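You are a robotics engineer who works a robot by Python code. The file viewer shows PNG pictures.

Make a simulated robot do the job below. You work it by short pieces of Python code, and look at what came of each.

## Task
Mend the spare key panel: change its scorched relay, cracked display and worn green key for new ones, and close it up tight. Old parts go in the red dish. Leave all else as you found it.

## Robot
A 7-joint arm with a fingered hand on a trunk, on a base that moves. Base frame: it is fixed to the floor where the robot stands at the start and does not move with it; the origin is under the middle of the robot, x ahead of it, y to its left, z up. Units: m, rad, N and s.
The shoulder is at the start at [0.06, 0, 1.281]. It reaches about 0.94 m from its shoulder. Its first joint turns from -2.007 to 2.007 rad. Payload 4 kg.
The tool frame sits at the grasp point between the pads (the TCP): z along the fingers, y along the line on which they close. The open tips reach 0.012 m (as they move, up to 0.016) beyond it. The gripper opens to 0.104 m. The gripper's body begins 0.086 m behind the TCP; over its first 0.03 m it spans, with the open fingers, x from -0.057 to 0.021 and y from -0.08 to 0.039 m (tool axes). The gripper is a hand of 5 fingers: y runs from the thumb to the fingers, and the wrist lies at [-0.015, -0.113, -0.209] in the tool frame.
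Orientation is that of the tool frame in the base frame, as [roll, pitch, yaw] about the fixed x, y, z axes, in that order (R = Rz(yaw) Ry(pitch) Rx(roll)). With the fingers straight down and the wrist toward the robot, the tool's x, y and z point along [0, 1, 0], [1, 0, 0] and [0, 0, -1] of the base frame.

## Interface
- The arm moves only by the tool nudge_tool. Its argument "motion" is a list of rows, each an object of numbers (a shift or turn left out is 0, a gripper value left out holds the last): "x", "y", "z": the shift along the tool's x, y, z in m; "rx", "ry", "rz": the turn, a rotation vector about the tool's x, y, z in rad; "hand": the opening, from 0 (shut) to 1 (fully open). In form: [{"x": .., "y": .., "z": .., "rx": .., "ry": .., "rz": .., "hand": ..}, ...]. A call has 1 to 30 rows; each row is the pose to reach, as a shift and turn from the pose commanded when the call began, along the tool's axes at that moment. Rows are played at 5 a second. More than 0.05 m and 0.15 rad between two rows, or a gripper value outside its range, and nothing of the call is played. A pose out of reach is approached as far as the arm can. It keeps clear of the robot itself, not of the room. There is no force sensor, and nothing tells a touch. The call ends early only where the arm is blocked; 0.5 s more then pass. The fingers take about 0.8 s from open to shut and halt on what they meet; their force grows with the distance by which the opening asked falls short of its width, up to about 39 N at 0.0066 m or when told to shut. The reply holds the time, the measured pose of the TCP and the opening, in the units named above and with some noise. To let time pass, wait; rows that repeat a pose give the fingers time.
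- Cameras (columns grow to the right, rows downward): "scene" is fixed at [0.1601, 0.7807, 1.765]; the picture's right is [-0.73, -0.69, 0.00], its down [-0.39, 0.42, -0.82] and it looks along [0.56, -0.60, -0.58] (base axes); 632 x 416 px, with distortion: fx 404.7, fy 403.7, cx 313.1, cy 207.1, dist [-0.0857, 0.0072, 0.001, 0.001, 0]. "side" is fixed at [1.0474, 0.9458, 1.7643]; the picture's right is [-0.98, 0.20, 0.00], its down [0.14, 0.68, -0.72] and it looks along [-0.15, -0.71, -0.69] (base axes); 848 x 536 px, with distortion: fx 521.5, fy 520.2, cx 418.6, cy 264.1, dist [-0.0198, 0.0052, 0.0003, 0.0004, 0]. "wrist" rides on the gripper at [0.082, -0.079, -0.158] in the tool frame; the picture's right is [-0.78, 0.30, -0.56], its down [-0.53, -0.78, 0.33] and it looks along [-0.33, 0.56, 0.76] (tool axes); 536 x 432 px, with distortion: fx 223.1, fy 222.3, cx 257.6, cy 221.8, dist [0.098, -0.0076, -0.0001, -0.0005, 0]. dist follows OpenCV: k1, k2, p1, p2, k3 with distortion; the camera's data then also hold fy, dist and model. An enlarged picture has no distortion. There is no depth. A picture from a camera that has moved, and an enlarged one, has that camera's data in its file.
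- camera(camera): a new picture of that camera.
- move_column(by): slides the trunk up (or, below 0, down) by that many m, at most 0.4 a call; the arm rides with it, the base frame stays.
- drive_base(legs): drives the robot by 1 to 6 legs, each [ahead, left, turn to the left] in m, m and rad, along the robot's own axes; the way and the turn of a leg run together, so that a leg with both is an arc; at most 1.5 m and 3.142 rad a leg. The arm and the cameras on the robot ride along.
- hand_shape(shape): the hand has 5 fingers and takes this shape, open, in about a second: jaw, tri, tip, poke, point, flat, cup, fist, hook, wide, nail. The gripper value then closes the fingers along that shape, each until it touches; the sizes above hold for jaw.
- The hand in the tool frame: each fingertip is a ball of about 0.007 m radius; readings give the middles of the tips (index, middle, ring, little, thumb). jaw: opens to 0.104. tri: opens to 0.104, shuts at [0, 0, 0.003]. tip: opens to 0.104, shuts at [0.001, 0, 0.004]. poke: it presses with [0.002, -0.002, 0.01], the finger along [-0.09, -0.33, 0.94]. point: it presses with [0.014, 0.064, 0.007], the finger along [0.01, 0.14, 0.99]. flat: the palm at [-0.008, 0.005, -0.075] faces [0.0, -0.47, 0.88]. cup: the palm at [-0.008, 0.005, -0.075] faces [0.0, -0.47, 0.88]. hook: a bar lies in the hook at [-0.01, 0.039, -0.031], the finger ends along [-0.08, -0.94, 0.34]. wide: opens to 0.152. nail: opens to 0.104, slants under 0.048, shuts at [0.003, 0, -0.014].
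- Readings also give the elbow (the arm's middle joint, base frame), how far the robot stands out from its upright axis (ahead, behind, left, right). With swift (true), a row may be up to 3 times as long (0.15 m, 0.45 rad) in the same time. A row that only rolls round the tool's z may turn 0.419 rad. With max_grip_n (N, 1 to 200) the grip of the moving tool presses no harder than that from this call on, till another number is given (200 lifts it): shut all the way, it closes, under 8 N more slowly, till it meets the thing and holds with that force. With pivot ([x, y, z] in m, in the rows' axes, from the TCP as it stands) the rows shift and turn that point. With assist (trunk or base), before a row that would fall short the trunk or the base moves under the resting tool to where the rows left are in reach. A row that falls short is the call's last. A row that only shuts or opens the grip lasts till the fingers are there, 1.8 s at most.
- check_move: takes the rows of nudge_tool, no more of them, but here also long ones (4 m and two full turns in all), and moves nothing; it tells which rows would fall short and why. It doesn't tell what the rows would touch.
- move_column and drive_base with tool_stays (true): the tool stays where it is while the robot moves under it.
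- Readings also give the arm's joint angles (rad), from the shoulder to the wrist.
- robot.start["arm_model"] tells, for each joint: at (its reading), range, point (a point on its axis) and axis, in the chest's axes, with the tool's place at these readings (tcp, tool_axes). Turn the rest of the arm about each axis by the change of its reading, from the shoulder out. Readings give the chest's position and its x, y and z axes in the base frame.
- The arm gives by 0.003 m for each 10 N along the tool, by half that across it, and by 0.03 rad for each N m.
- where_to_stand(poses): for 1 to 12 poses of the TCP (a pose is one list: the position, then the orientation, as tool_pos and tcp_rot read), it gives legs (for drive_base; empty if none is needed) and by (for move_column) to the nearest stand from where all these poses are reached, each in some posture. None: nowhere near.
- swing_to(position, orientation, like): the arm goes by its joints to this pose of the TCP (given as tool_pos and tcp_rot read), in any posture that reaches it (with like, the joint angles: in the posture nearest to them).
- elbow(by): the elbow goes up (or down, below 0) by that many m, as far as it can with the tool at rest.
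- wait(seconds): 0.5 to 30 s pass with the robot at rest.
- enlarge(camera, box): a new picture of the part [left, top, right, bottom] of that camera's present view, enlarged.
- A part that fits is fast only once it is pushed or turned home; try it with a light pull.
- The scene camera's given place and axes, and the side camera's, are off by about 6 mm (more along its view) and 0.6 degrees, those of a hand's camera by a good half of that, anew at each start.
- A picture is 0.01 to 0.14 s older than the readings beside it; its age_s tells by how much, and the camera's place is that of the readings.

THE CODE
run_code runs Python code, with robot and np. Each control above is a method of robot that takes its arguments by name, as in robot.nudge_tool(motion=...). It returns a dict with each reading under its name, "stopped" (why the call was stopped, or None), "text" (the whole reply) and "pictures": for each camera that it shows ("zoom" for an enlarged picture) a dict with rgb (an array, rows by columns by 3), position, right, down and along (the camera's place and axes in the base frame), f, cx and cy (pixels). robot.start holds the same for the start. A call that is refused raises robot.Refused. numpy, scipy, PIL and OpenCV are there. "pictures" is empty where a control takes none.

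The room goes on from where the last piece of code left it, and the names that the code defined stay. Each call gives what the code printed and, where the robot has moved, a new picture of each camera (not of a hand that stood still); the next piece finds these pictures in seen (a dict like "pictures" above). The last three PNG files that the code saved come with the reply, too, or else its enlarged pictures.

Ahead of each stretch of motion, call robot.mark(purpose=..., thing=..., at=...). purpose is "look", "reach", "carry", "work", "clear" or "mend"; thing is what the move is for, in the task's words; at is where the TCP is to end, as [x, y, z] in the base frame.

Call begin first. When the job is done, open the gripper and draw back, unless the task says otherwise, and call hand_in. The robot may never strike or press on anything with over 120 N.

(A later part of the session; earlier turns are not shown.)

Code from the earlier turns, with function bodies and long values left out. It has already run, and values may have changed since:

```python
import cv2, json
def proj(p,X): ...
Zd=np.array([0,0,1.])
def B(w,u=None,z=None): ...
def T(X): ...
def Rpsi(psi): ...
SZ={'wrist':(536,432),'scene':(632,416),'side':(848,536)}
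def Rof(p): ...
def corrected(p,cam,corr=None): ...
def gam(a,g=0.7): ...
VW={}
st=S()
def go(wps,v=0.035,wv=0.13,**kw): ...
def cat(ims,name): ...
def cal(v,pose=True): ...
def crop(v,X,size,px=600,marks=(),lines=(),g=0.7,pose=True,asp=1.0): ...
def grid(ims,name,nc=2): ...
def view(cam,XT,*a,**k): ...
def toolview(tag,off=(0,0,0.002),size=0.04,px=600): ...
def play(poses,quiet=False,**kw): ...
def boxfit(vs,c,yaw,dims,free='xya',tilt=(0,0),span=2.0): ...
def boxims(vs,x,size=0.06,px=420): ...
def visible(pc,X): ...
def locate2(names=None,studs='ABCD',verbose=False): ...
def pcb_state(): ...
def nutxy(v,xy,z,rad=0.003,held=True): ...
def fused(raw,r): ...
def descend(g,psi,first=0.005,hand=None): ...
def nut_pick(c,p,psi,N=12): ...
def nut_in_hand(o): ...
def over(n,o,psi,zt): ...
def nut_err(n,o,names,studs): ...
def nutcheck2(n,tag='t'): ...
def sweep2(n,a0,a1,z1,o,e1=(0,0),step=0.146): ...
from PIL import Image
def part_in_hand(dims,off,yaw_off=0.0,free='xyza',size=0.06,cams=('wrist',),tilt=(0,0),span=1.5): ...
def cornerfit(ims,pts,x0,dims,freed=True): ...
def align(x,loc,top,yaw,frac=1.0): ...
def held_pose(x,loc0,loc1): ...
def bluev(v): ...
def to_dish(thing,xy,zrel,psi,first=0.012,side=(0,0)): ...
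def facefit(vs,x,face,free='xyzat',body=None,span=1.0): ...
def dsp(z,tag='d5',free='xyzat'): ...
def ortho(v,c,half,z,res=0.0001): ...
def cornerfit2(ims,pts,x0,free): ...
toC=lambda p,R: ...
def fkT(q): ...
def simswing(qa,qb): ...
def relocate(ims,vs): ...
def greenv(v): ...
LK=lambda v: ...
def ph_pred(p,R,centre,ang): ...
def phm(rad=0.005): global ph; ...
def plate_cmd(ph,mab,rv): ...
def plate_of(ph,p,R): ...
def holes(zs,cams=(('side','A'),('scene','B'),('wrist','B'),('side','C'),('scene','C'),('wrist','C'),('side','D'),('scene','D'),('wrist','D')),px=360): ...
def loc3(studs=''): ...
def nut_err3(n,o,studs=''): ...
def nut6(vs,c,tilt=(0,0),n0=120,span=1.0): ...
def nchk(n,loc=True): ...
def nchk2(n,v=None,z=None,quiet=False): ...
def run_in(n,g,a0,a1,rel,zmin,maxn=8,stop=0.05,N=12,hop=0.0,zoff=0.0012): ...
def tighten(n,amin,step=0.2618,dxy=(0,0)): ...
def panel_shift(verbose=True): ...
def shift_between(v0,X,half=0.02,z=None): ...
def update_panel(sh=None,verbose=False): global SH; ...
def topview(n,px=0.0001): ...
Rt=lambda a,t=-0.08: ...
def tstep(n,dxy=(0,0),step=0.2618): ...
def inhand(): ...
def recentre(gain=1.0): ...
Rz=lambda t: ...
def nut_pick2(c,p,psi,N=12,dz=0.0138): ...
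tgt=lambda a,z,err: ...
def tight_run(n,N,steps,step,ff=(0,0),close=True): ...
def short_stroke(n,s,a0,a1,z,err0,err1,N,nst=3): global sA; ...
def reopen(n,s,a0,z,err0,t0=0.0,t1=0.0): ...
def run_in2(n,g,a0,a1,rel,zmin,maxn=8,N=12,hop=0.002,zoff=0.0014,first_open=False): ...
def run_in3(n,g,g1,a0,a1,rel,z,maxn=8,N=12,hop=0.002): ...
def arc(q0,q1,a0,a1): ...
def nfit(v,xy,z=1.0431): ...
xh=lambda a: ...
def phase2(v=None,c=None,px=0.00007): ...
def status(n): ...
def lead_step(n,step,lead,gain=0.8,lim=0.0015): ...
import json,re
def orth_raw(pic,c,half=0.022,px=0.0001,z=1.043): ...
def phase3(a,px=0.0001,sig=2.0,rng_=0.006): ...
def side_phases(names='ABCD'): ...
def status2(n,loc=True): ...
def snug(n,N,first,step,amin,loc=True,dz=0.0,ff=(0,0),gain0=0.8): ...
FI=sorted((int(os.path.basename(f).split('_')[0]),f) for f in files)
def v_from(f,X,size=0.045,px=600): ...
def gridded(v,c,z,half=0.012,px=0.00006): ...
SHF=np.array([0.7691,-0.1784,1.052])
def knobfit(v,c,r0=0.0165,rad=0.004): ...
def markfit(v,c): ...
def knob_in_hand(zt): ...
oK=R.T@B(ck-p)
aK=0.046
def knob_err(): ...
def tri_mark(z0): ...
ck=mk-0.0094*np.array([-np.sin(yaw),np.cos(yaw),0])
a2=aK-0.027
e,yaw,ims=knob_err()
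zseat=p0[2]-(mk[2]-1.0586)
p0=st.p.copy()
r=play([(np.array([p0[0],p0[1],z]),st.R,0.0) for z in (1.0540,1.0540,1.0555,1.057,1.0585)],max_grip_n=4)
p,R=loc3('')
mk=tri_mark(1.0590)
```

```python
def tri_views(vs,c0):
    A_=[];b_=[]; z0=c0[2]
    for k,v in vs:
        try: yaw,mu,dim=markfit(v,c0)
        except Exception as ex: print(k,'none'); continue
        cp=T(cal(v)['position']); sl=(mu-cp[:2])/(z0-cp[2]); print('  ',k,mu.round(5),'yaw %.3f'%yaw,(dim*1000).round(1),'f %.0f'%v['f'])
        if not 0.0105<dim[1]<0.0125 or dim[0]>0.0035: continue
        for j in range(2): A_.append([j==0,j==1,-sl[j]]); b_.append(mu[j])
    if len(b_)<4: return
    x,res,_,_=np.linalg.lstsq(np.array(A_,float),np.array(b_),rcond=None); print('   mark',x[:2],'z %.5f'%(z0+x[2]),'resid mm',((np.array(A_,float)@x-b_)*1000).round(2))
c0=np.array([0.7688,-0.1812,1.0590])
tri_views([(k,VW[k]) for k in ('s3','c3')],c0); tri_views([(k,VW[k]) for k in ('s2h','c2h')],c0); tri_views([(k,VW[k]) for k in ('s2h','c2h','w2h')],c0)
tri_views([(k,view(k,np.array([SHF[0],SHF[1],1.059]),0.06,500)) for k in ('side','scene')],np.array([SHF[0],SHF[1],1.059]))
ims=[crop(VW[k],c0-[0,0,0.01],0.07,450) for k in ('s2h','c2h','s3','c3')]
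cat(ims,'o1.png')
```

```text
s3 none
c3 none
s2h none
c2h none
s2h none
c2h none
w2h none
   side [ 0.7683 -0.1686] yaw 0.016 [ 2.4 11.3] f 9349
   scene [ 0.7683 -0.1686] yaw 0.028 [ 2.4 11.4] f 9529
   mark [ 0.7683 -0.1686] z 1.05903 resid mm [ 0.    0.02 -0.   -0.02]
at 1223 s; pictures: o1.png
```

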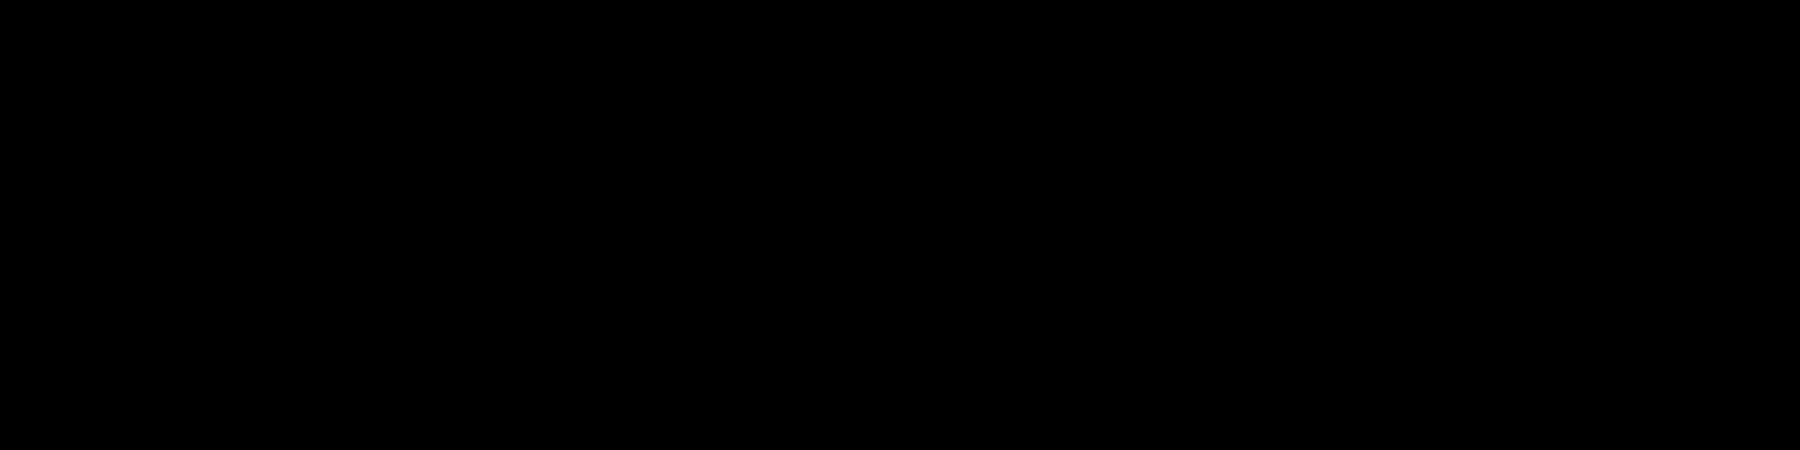

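```python
def v_from2(f,X,cam_,size=0.06,px=500):
    J=json.load(open(f)); Jn={**J,**{k:np.array(J[k]) for k in ('position','right','down','along')}}; Jn['rgb']=np.array(Image.open(f[:-4]+'png').convert('RGB'))
    pc=corrected(Jn,cam_); o=pc['position']; a=B(X)-o; dist=np.linalg.norm(a); a/=dist; rt=np.cross(a,Zd); rt/=np.linalg.norm(rt); dn=np.cross(a,rt); ff=px*dist/size
    v={'position':o,'right':rt,'down':dn,'along':a,'f':ff,'cx':(px-1)/2,'cy':(px-1)/2,'cam':cam_,'raw':{k:Jn[k] for k in ('position','right','down','along')}}
    v['Rloc']=Rof(pc).T@np.stack([rt,dn,a],1); uu,vv=np.meshgrid(np.arange(px),np.arange(px)); P=o+a+((uu-v['cx'])/ff)[...,None]*rt+((vv-v['cy'])/ff)[...,None]*dn
    q=proj(pc,P).astype(np.float32); v['rgb']=cv2.remap(Jn['rgb'],q[...,0],q[...,1],cv2.INTER_CUBIC); return v
early={'side':[],'scene':[]}
for i,f in FI:
    if i>330: break
    J=json.load(open(f))
    if J['position'][2]<1.6 or J['f']<1500: continue
    cam_='side' if J['position'][0]>0.8 else 'scene'; w_,h_=SZ[cam_]; uv=proj(J,B(c0))
    if 50<uv[0]<w_-50 and 50<uv[1]<h_-50: early[cam_].append((i,f,J['f']))
print({k:[(i,round(ff)) for i,f,ff in x] for k,x in early.items()})
ims=[]
for j in range(min(3,len(early['side']),len(early['scene']))):
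    vs=[(k,v_from2(early[k][j][1],c0,k)) for k in ('side','scene')]; tri_views(vs,c0); ims+=[crop(v,c0-[0,0,0.008],0.055,300) for k,v in vs]
cat(ims,'o1.png')
```

```text
{'side': [(4, 2156), (11, 3132), (24, 1633), (46, 3123), (48, 3121), (196, 3123), (249, 3125), (282, 3125)], 'scene': [(13, 1753), (51, 2408), (53, 2411), (194, 2411), (247, 2408), (280, 2408)]}
   side [ 0.7689 -0.1719] yaw -0.001 [ 2.3 11.2] f 9364
   scene [ 0.769 -0.172] yaw 0.013 [ 2.2 10.9] f 9546
   mark [ 0.769  -0.1718] z 1.05911 resid mm [-0.01 -0.07  0.01  0.07]
   side [ 0.7688 -0.1718] yaw 0.006 [ 2.4 11.4] f 9364
   scene [ 0.7689 -0.1719] yaw 0.010 [ 2.3 11.3] f 9546
   mark [ 0.7688 -0.1718] z 1.05910 resid mm [-0.01 -0.05  0.01  0.05]
   side [ 0.7689 -0.1719] yaw 0.000 [ 2.2 10.6] f 9364
   scene [ 0.7688 -0.1718] yaw 0.004 [ 2.3 11.4] f 9546
   mark [ 0.7689 -0.172 ] z 1.05891 resid mm [ 0.01  0.05 -0.01 -0.05]
at 1223 s; pictures: o1.png
```

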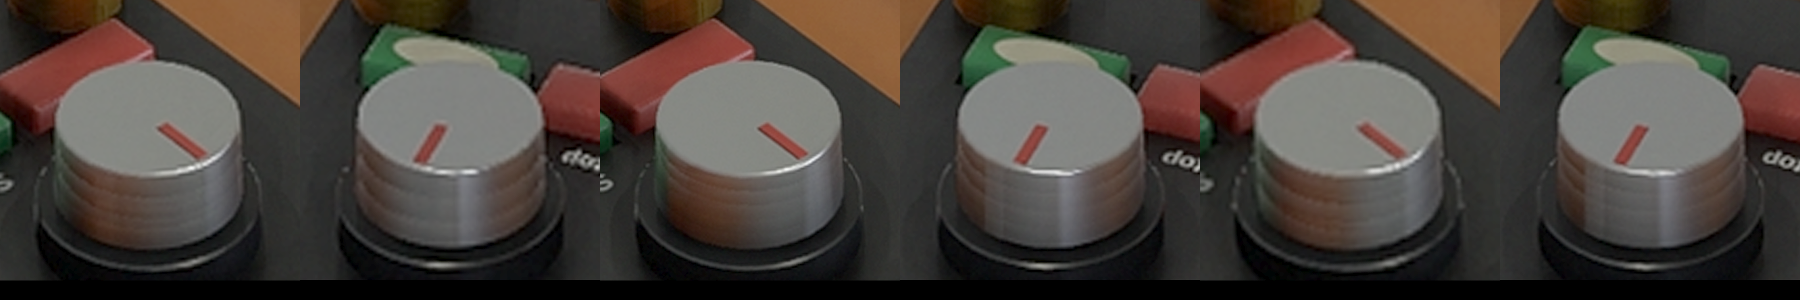

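```python
q=np.array([0.745,-0.10,1.22])
robot.mark(purpose='clear',thing='knob of the key panel',at=B(*q).tolist())
r=play([(st.p,st.R,0.5)],quiet=True)
r=go([(st.p+[0,0,0.03],st.psi,0.55,0.015),(q,0.0,1.0,0.035)]); st.psi=0.0
panel_shift(False); ims=side_phases()
PCN=np.array([0.769,-0.122,1.035])
a=view('side',PCN,0.34,800,1.2); b=view('scene',PCN,0.34,800,1.0)
cat([Image.fromarray(gam(a['rgb'],0.7)),Image.fromarray(gam(b['rgb'],0.7))],'o1.png')
d=view('side',np.array([0.935,-0.22,1.01]),0.22,600,1.2); w_=view('wrist',np.array([0.935,-0.22,1.01]),0.22,600,1.2)
cat([Image.fromarray(gam(d['rgb'],0.7)),Image.fromarray(gam(w_['rgb'],0.7))],'o2.png')
cat([Image.fromarray(robot.start['pictures']['side']['rgb']),Image.fromarray(robot.camera(camera='side')['pictures']['side']['rgb'])],'o3.png')
```

```text
t=1226.7 [ 0.7436 -0.1005  1.2218] psi 0.000 gap 0.0966 err mm [-1.4 -0.5  1.8] mrad [-5. -1.  0.] 
   plate shift mm [0.66 2.94] turn mrad -6.1 n 14
   A 8.2(0.40) 8.5(0.35)
   B 20.0(0.38) 17.8(0.24)
   C 12.9(0.44) 12.8(0.35)
   D 24.8(0.46) 25.1(0.27)
at 1239 s; pictures: scene, wrist, side, o1.png, o2.png, o3.png
```

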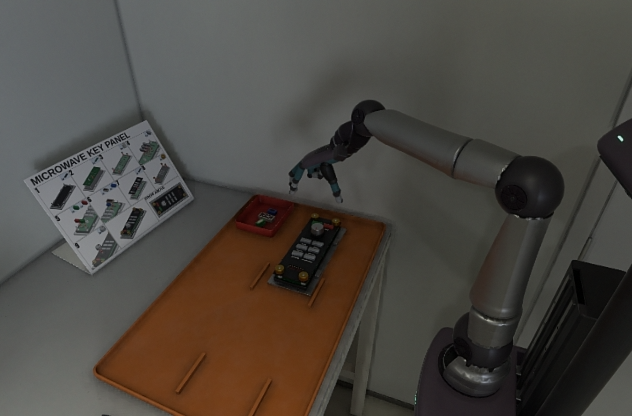

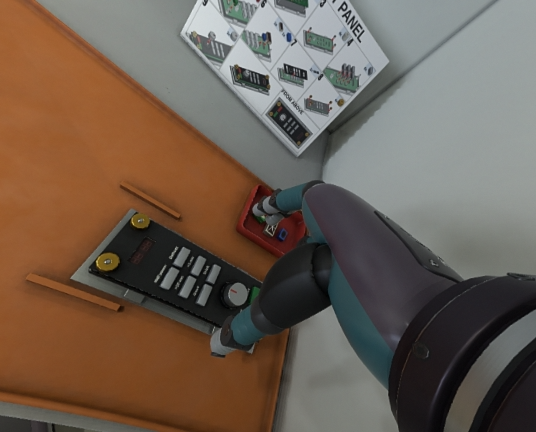

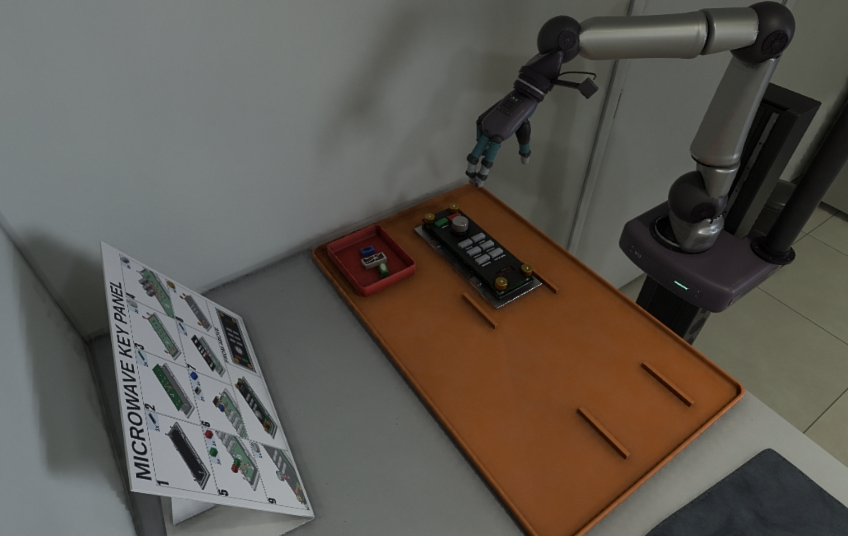

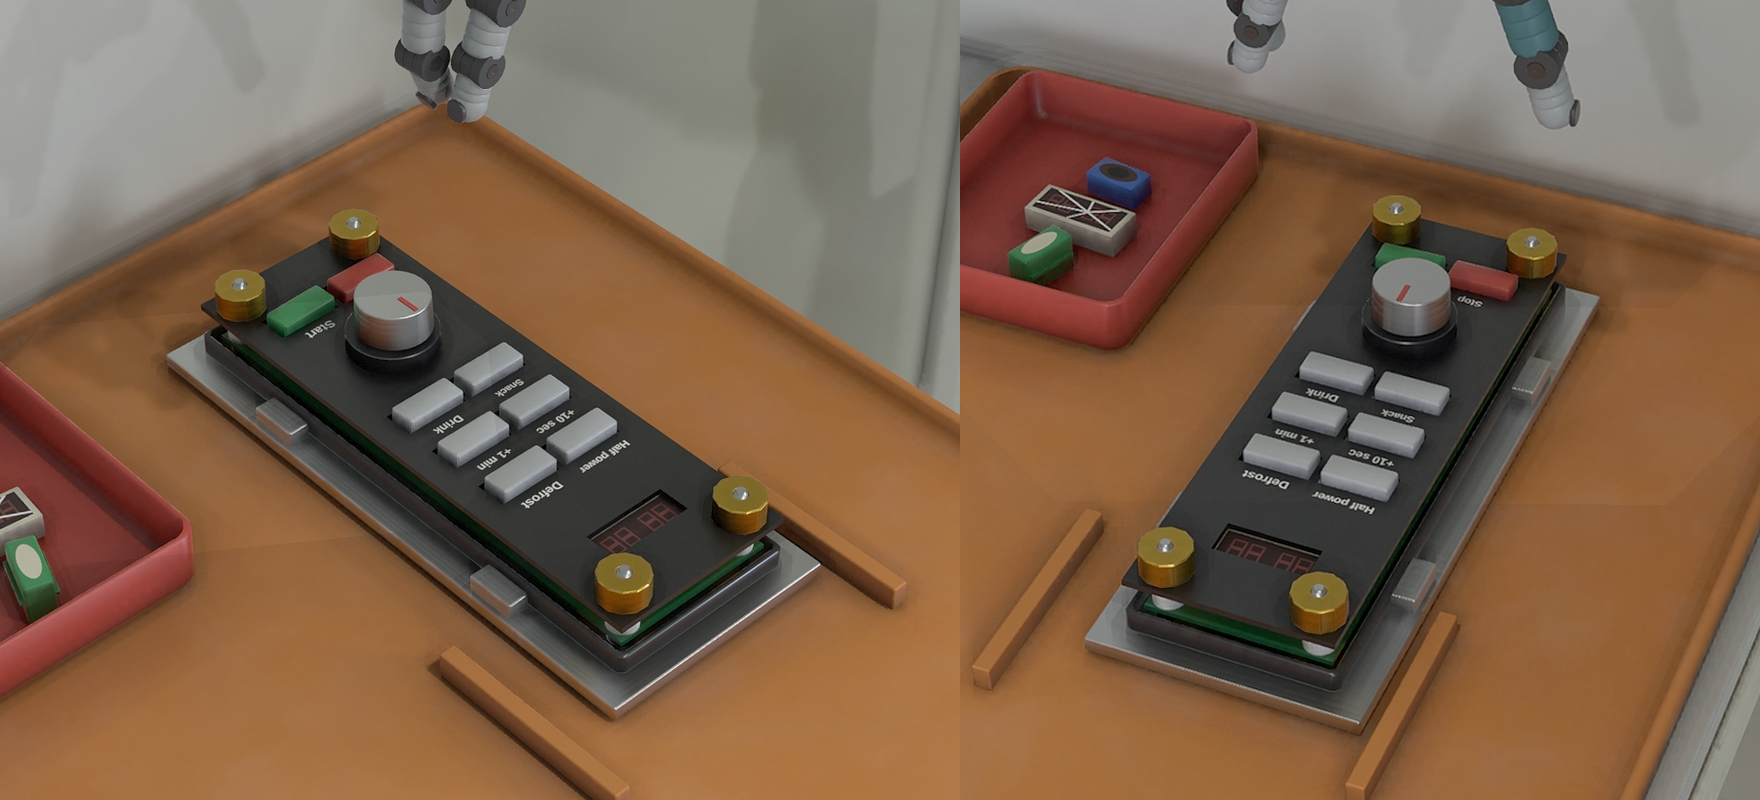

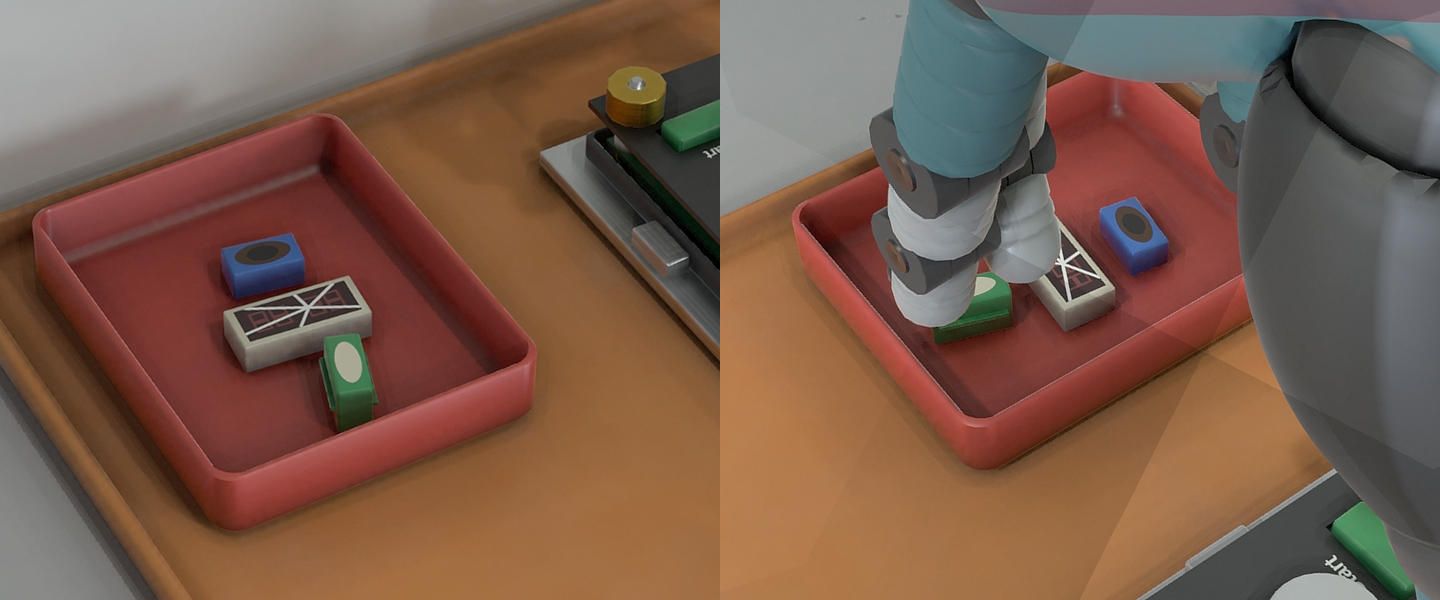

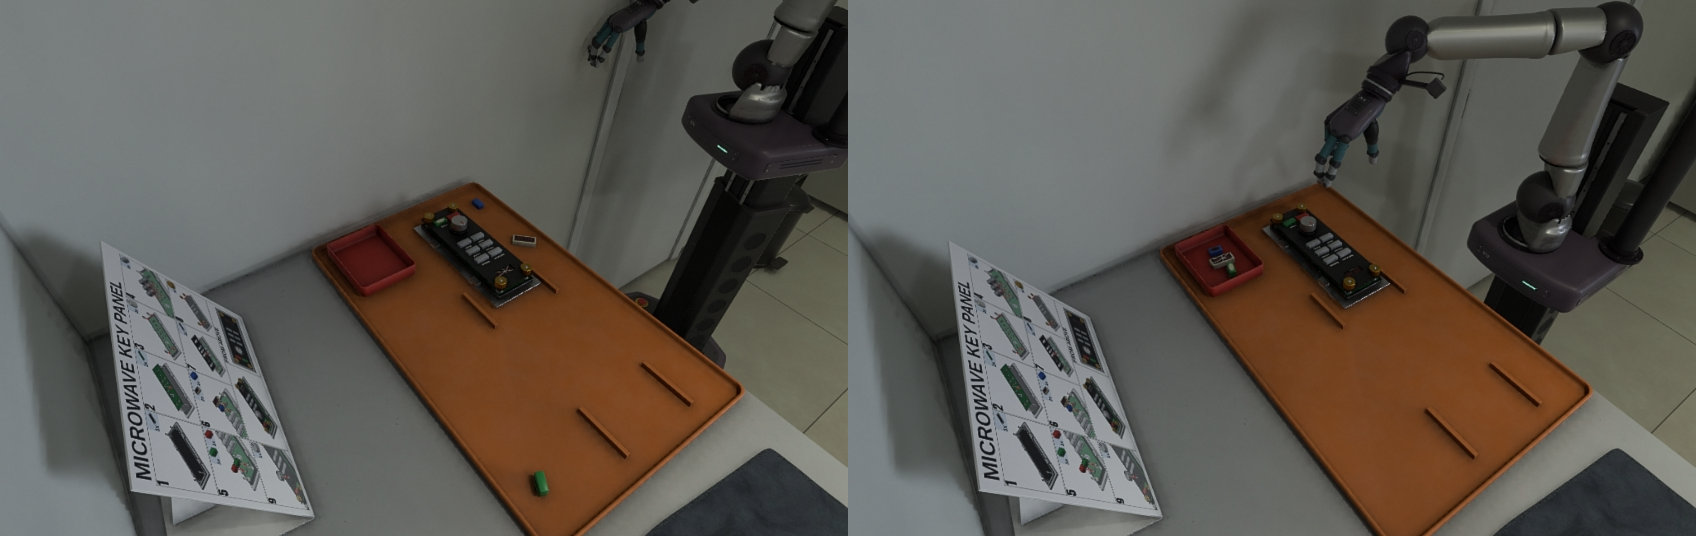

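```python
ims=[]
sh=np.array([0.0003,0.003,0])
for X0,sz in ((np.array([0.769,-0.228,1.037]),0.105),(np.array([0.769,-0.015,1.035]),0.105)):
    for k in ('side','scene'):
        best=None
        for i,f in FI:
            if i>330: break
            J=json.load(open(f))
            if J['position'][2]<1.6 or J['f']<1500 or (J['position'][0]>0.8)!=(k=='side'): continue
            w_,h_=SZ[k]; uv=proj(J,B(X0)); m=min(uv[0],w_-uv[0],uv[1],h_-uv[1])
            if m>110 and (best is None or J['f']>best[0]+50): best=(J['f'],f)
        a=v_from2(best[1],X0,k,sz,440)['rgb'] if best else np.zeros((440,440,3),np.uint8)
        ims+=[Image.fromarray(gam(a,0.7)),Image.fromarray(gam(view(k,X0+sh,sz,440)['rgb'],0.7))]
grid(ims,'o1.png',4)
side_phases()
tri_views([(k,view(k,np.array([SHF[0],SHF[1],1.059]),0.06,500)) for k in ('side','scene')],np.array([SHF[0],SHF[1],1.059]))
```

```text
A 8.6(0.41) 8.7(0.38)
   B 20.1(0.39) 18.4(0.23)
   C 13.0(0.43) 12.7(0.34)
   D 24.7(0.45) 25.4(0.27)
   side [ 0.7683 -0.1687] yaw 0.015 [ 2.4 11.3] f 9349
   scene [ 0.7683 -0.1687] yaw 0.026 [ 2.3 11.2] f 9529
   mark [ 0.7683 -0.1687] z 1.05901 resid mm [ 0.01  0.03 -0.01 -0.03]
at 1246 s; pictures: o1.png
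```

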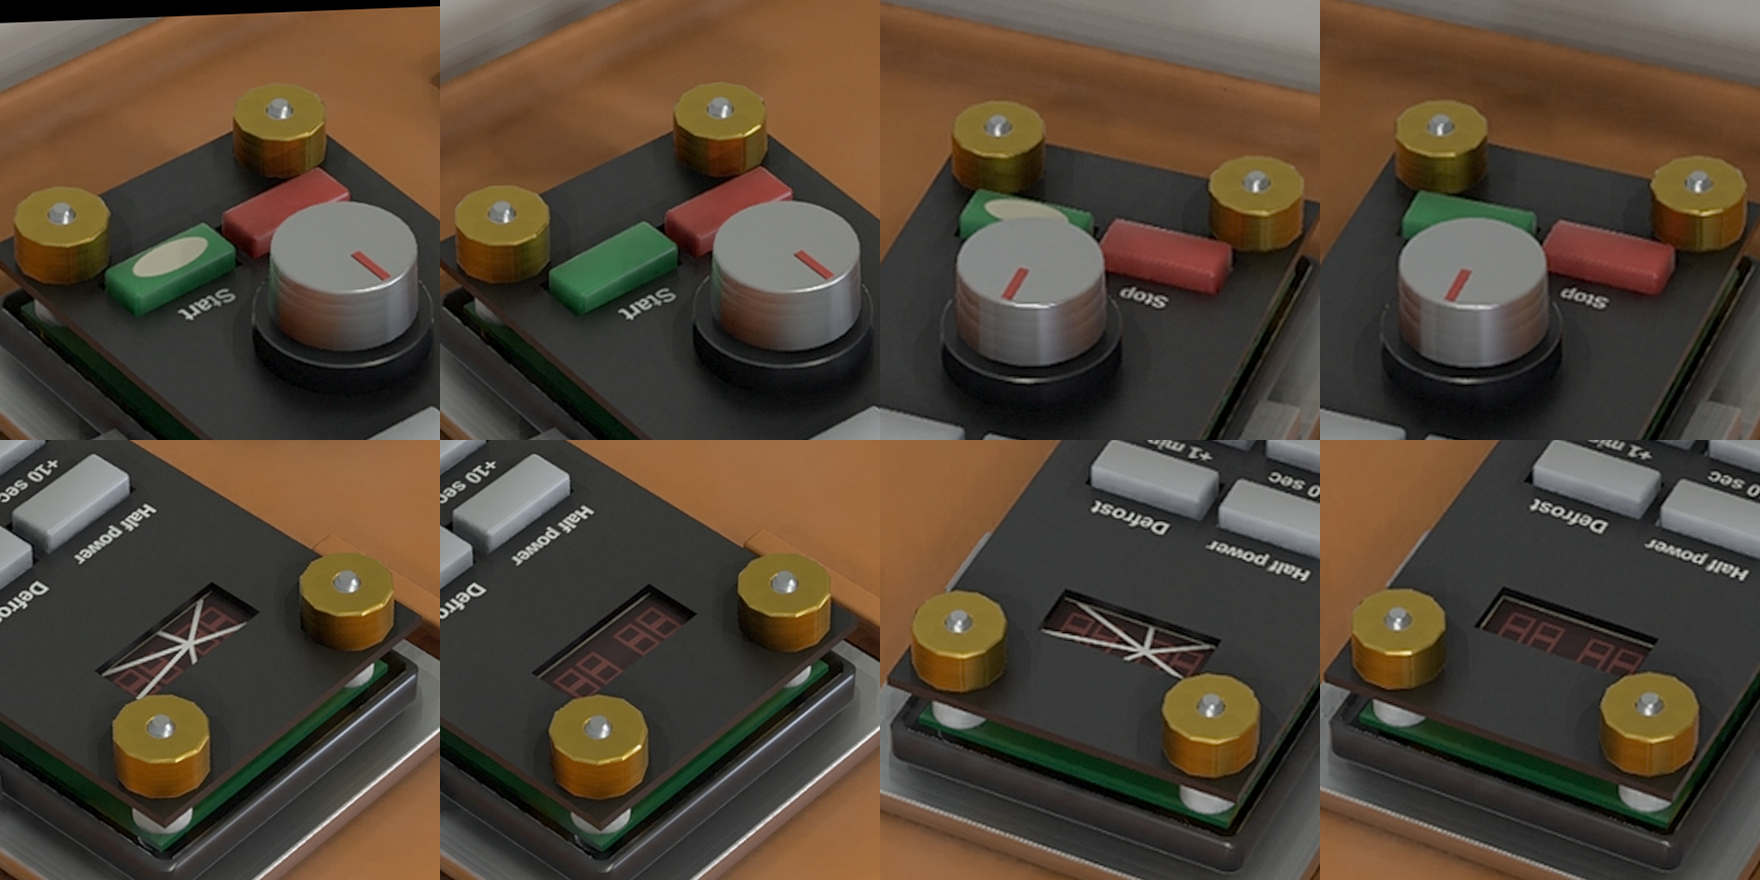

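Request:
hand_in()

```text
Handed in.
```

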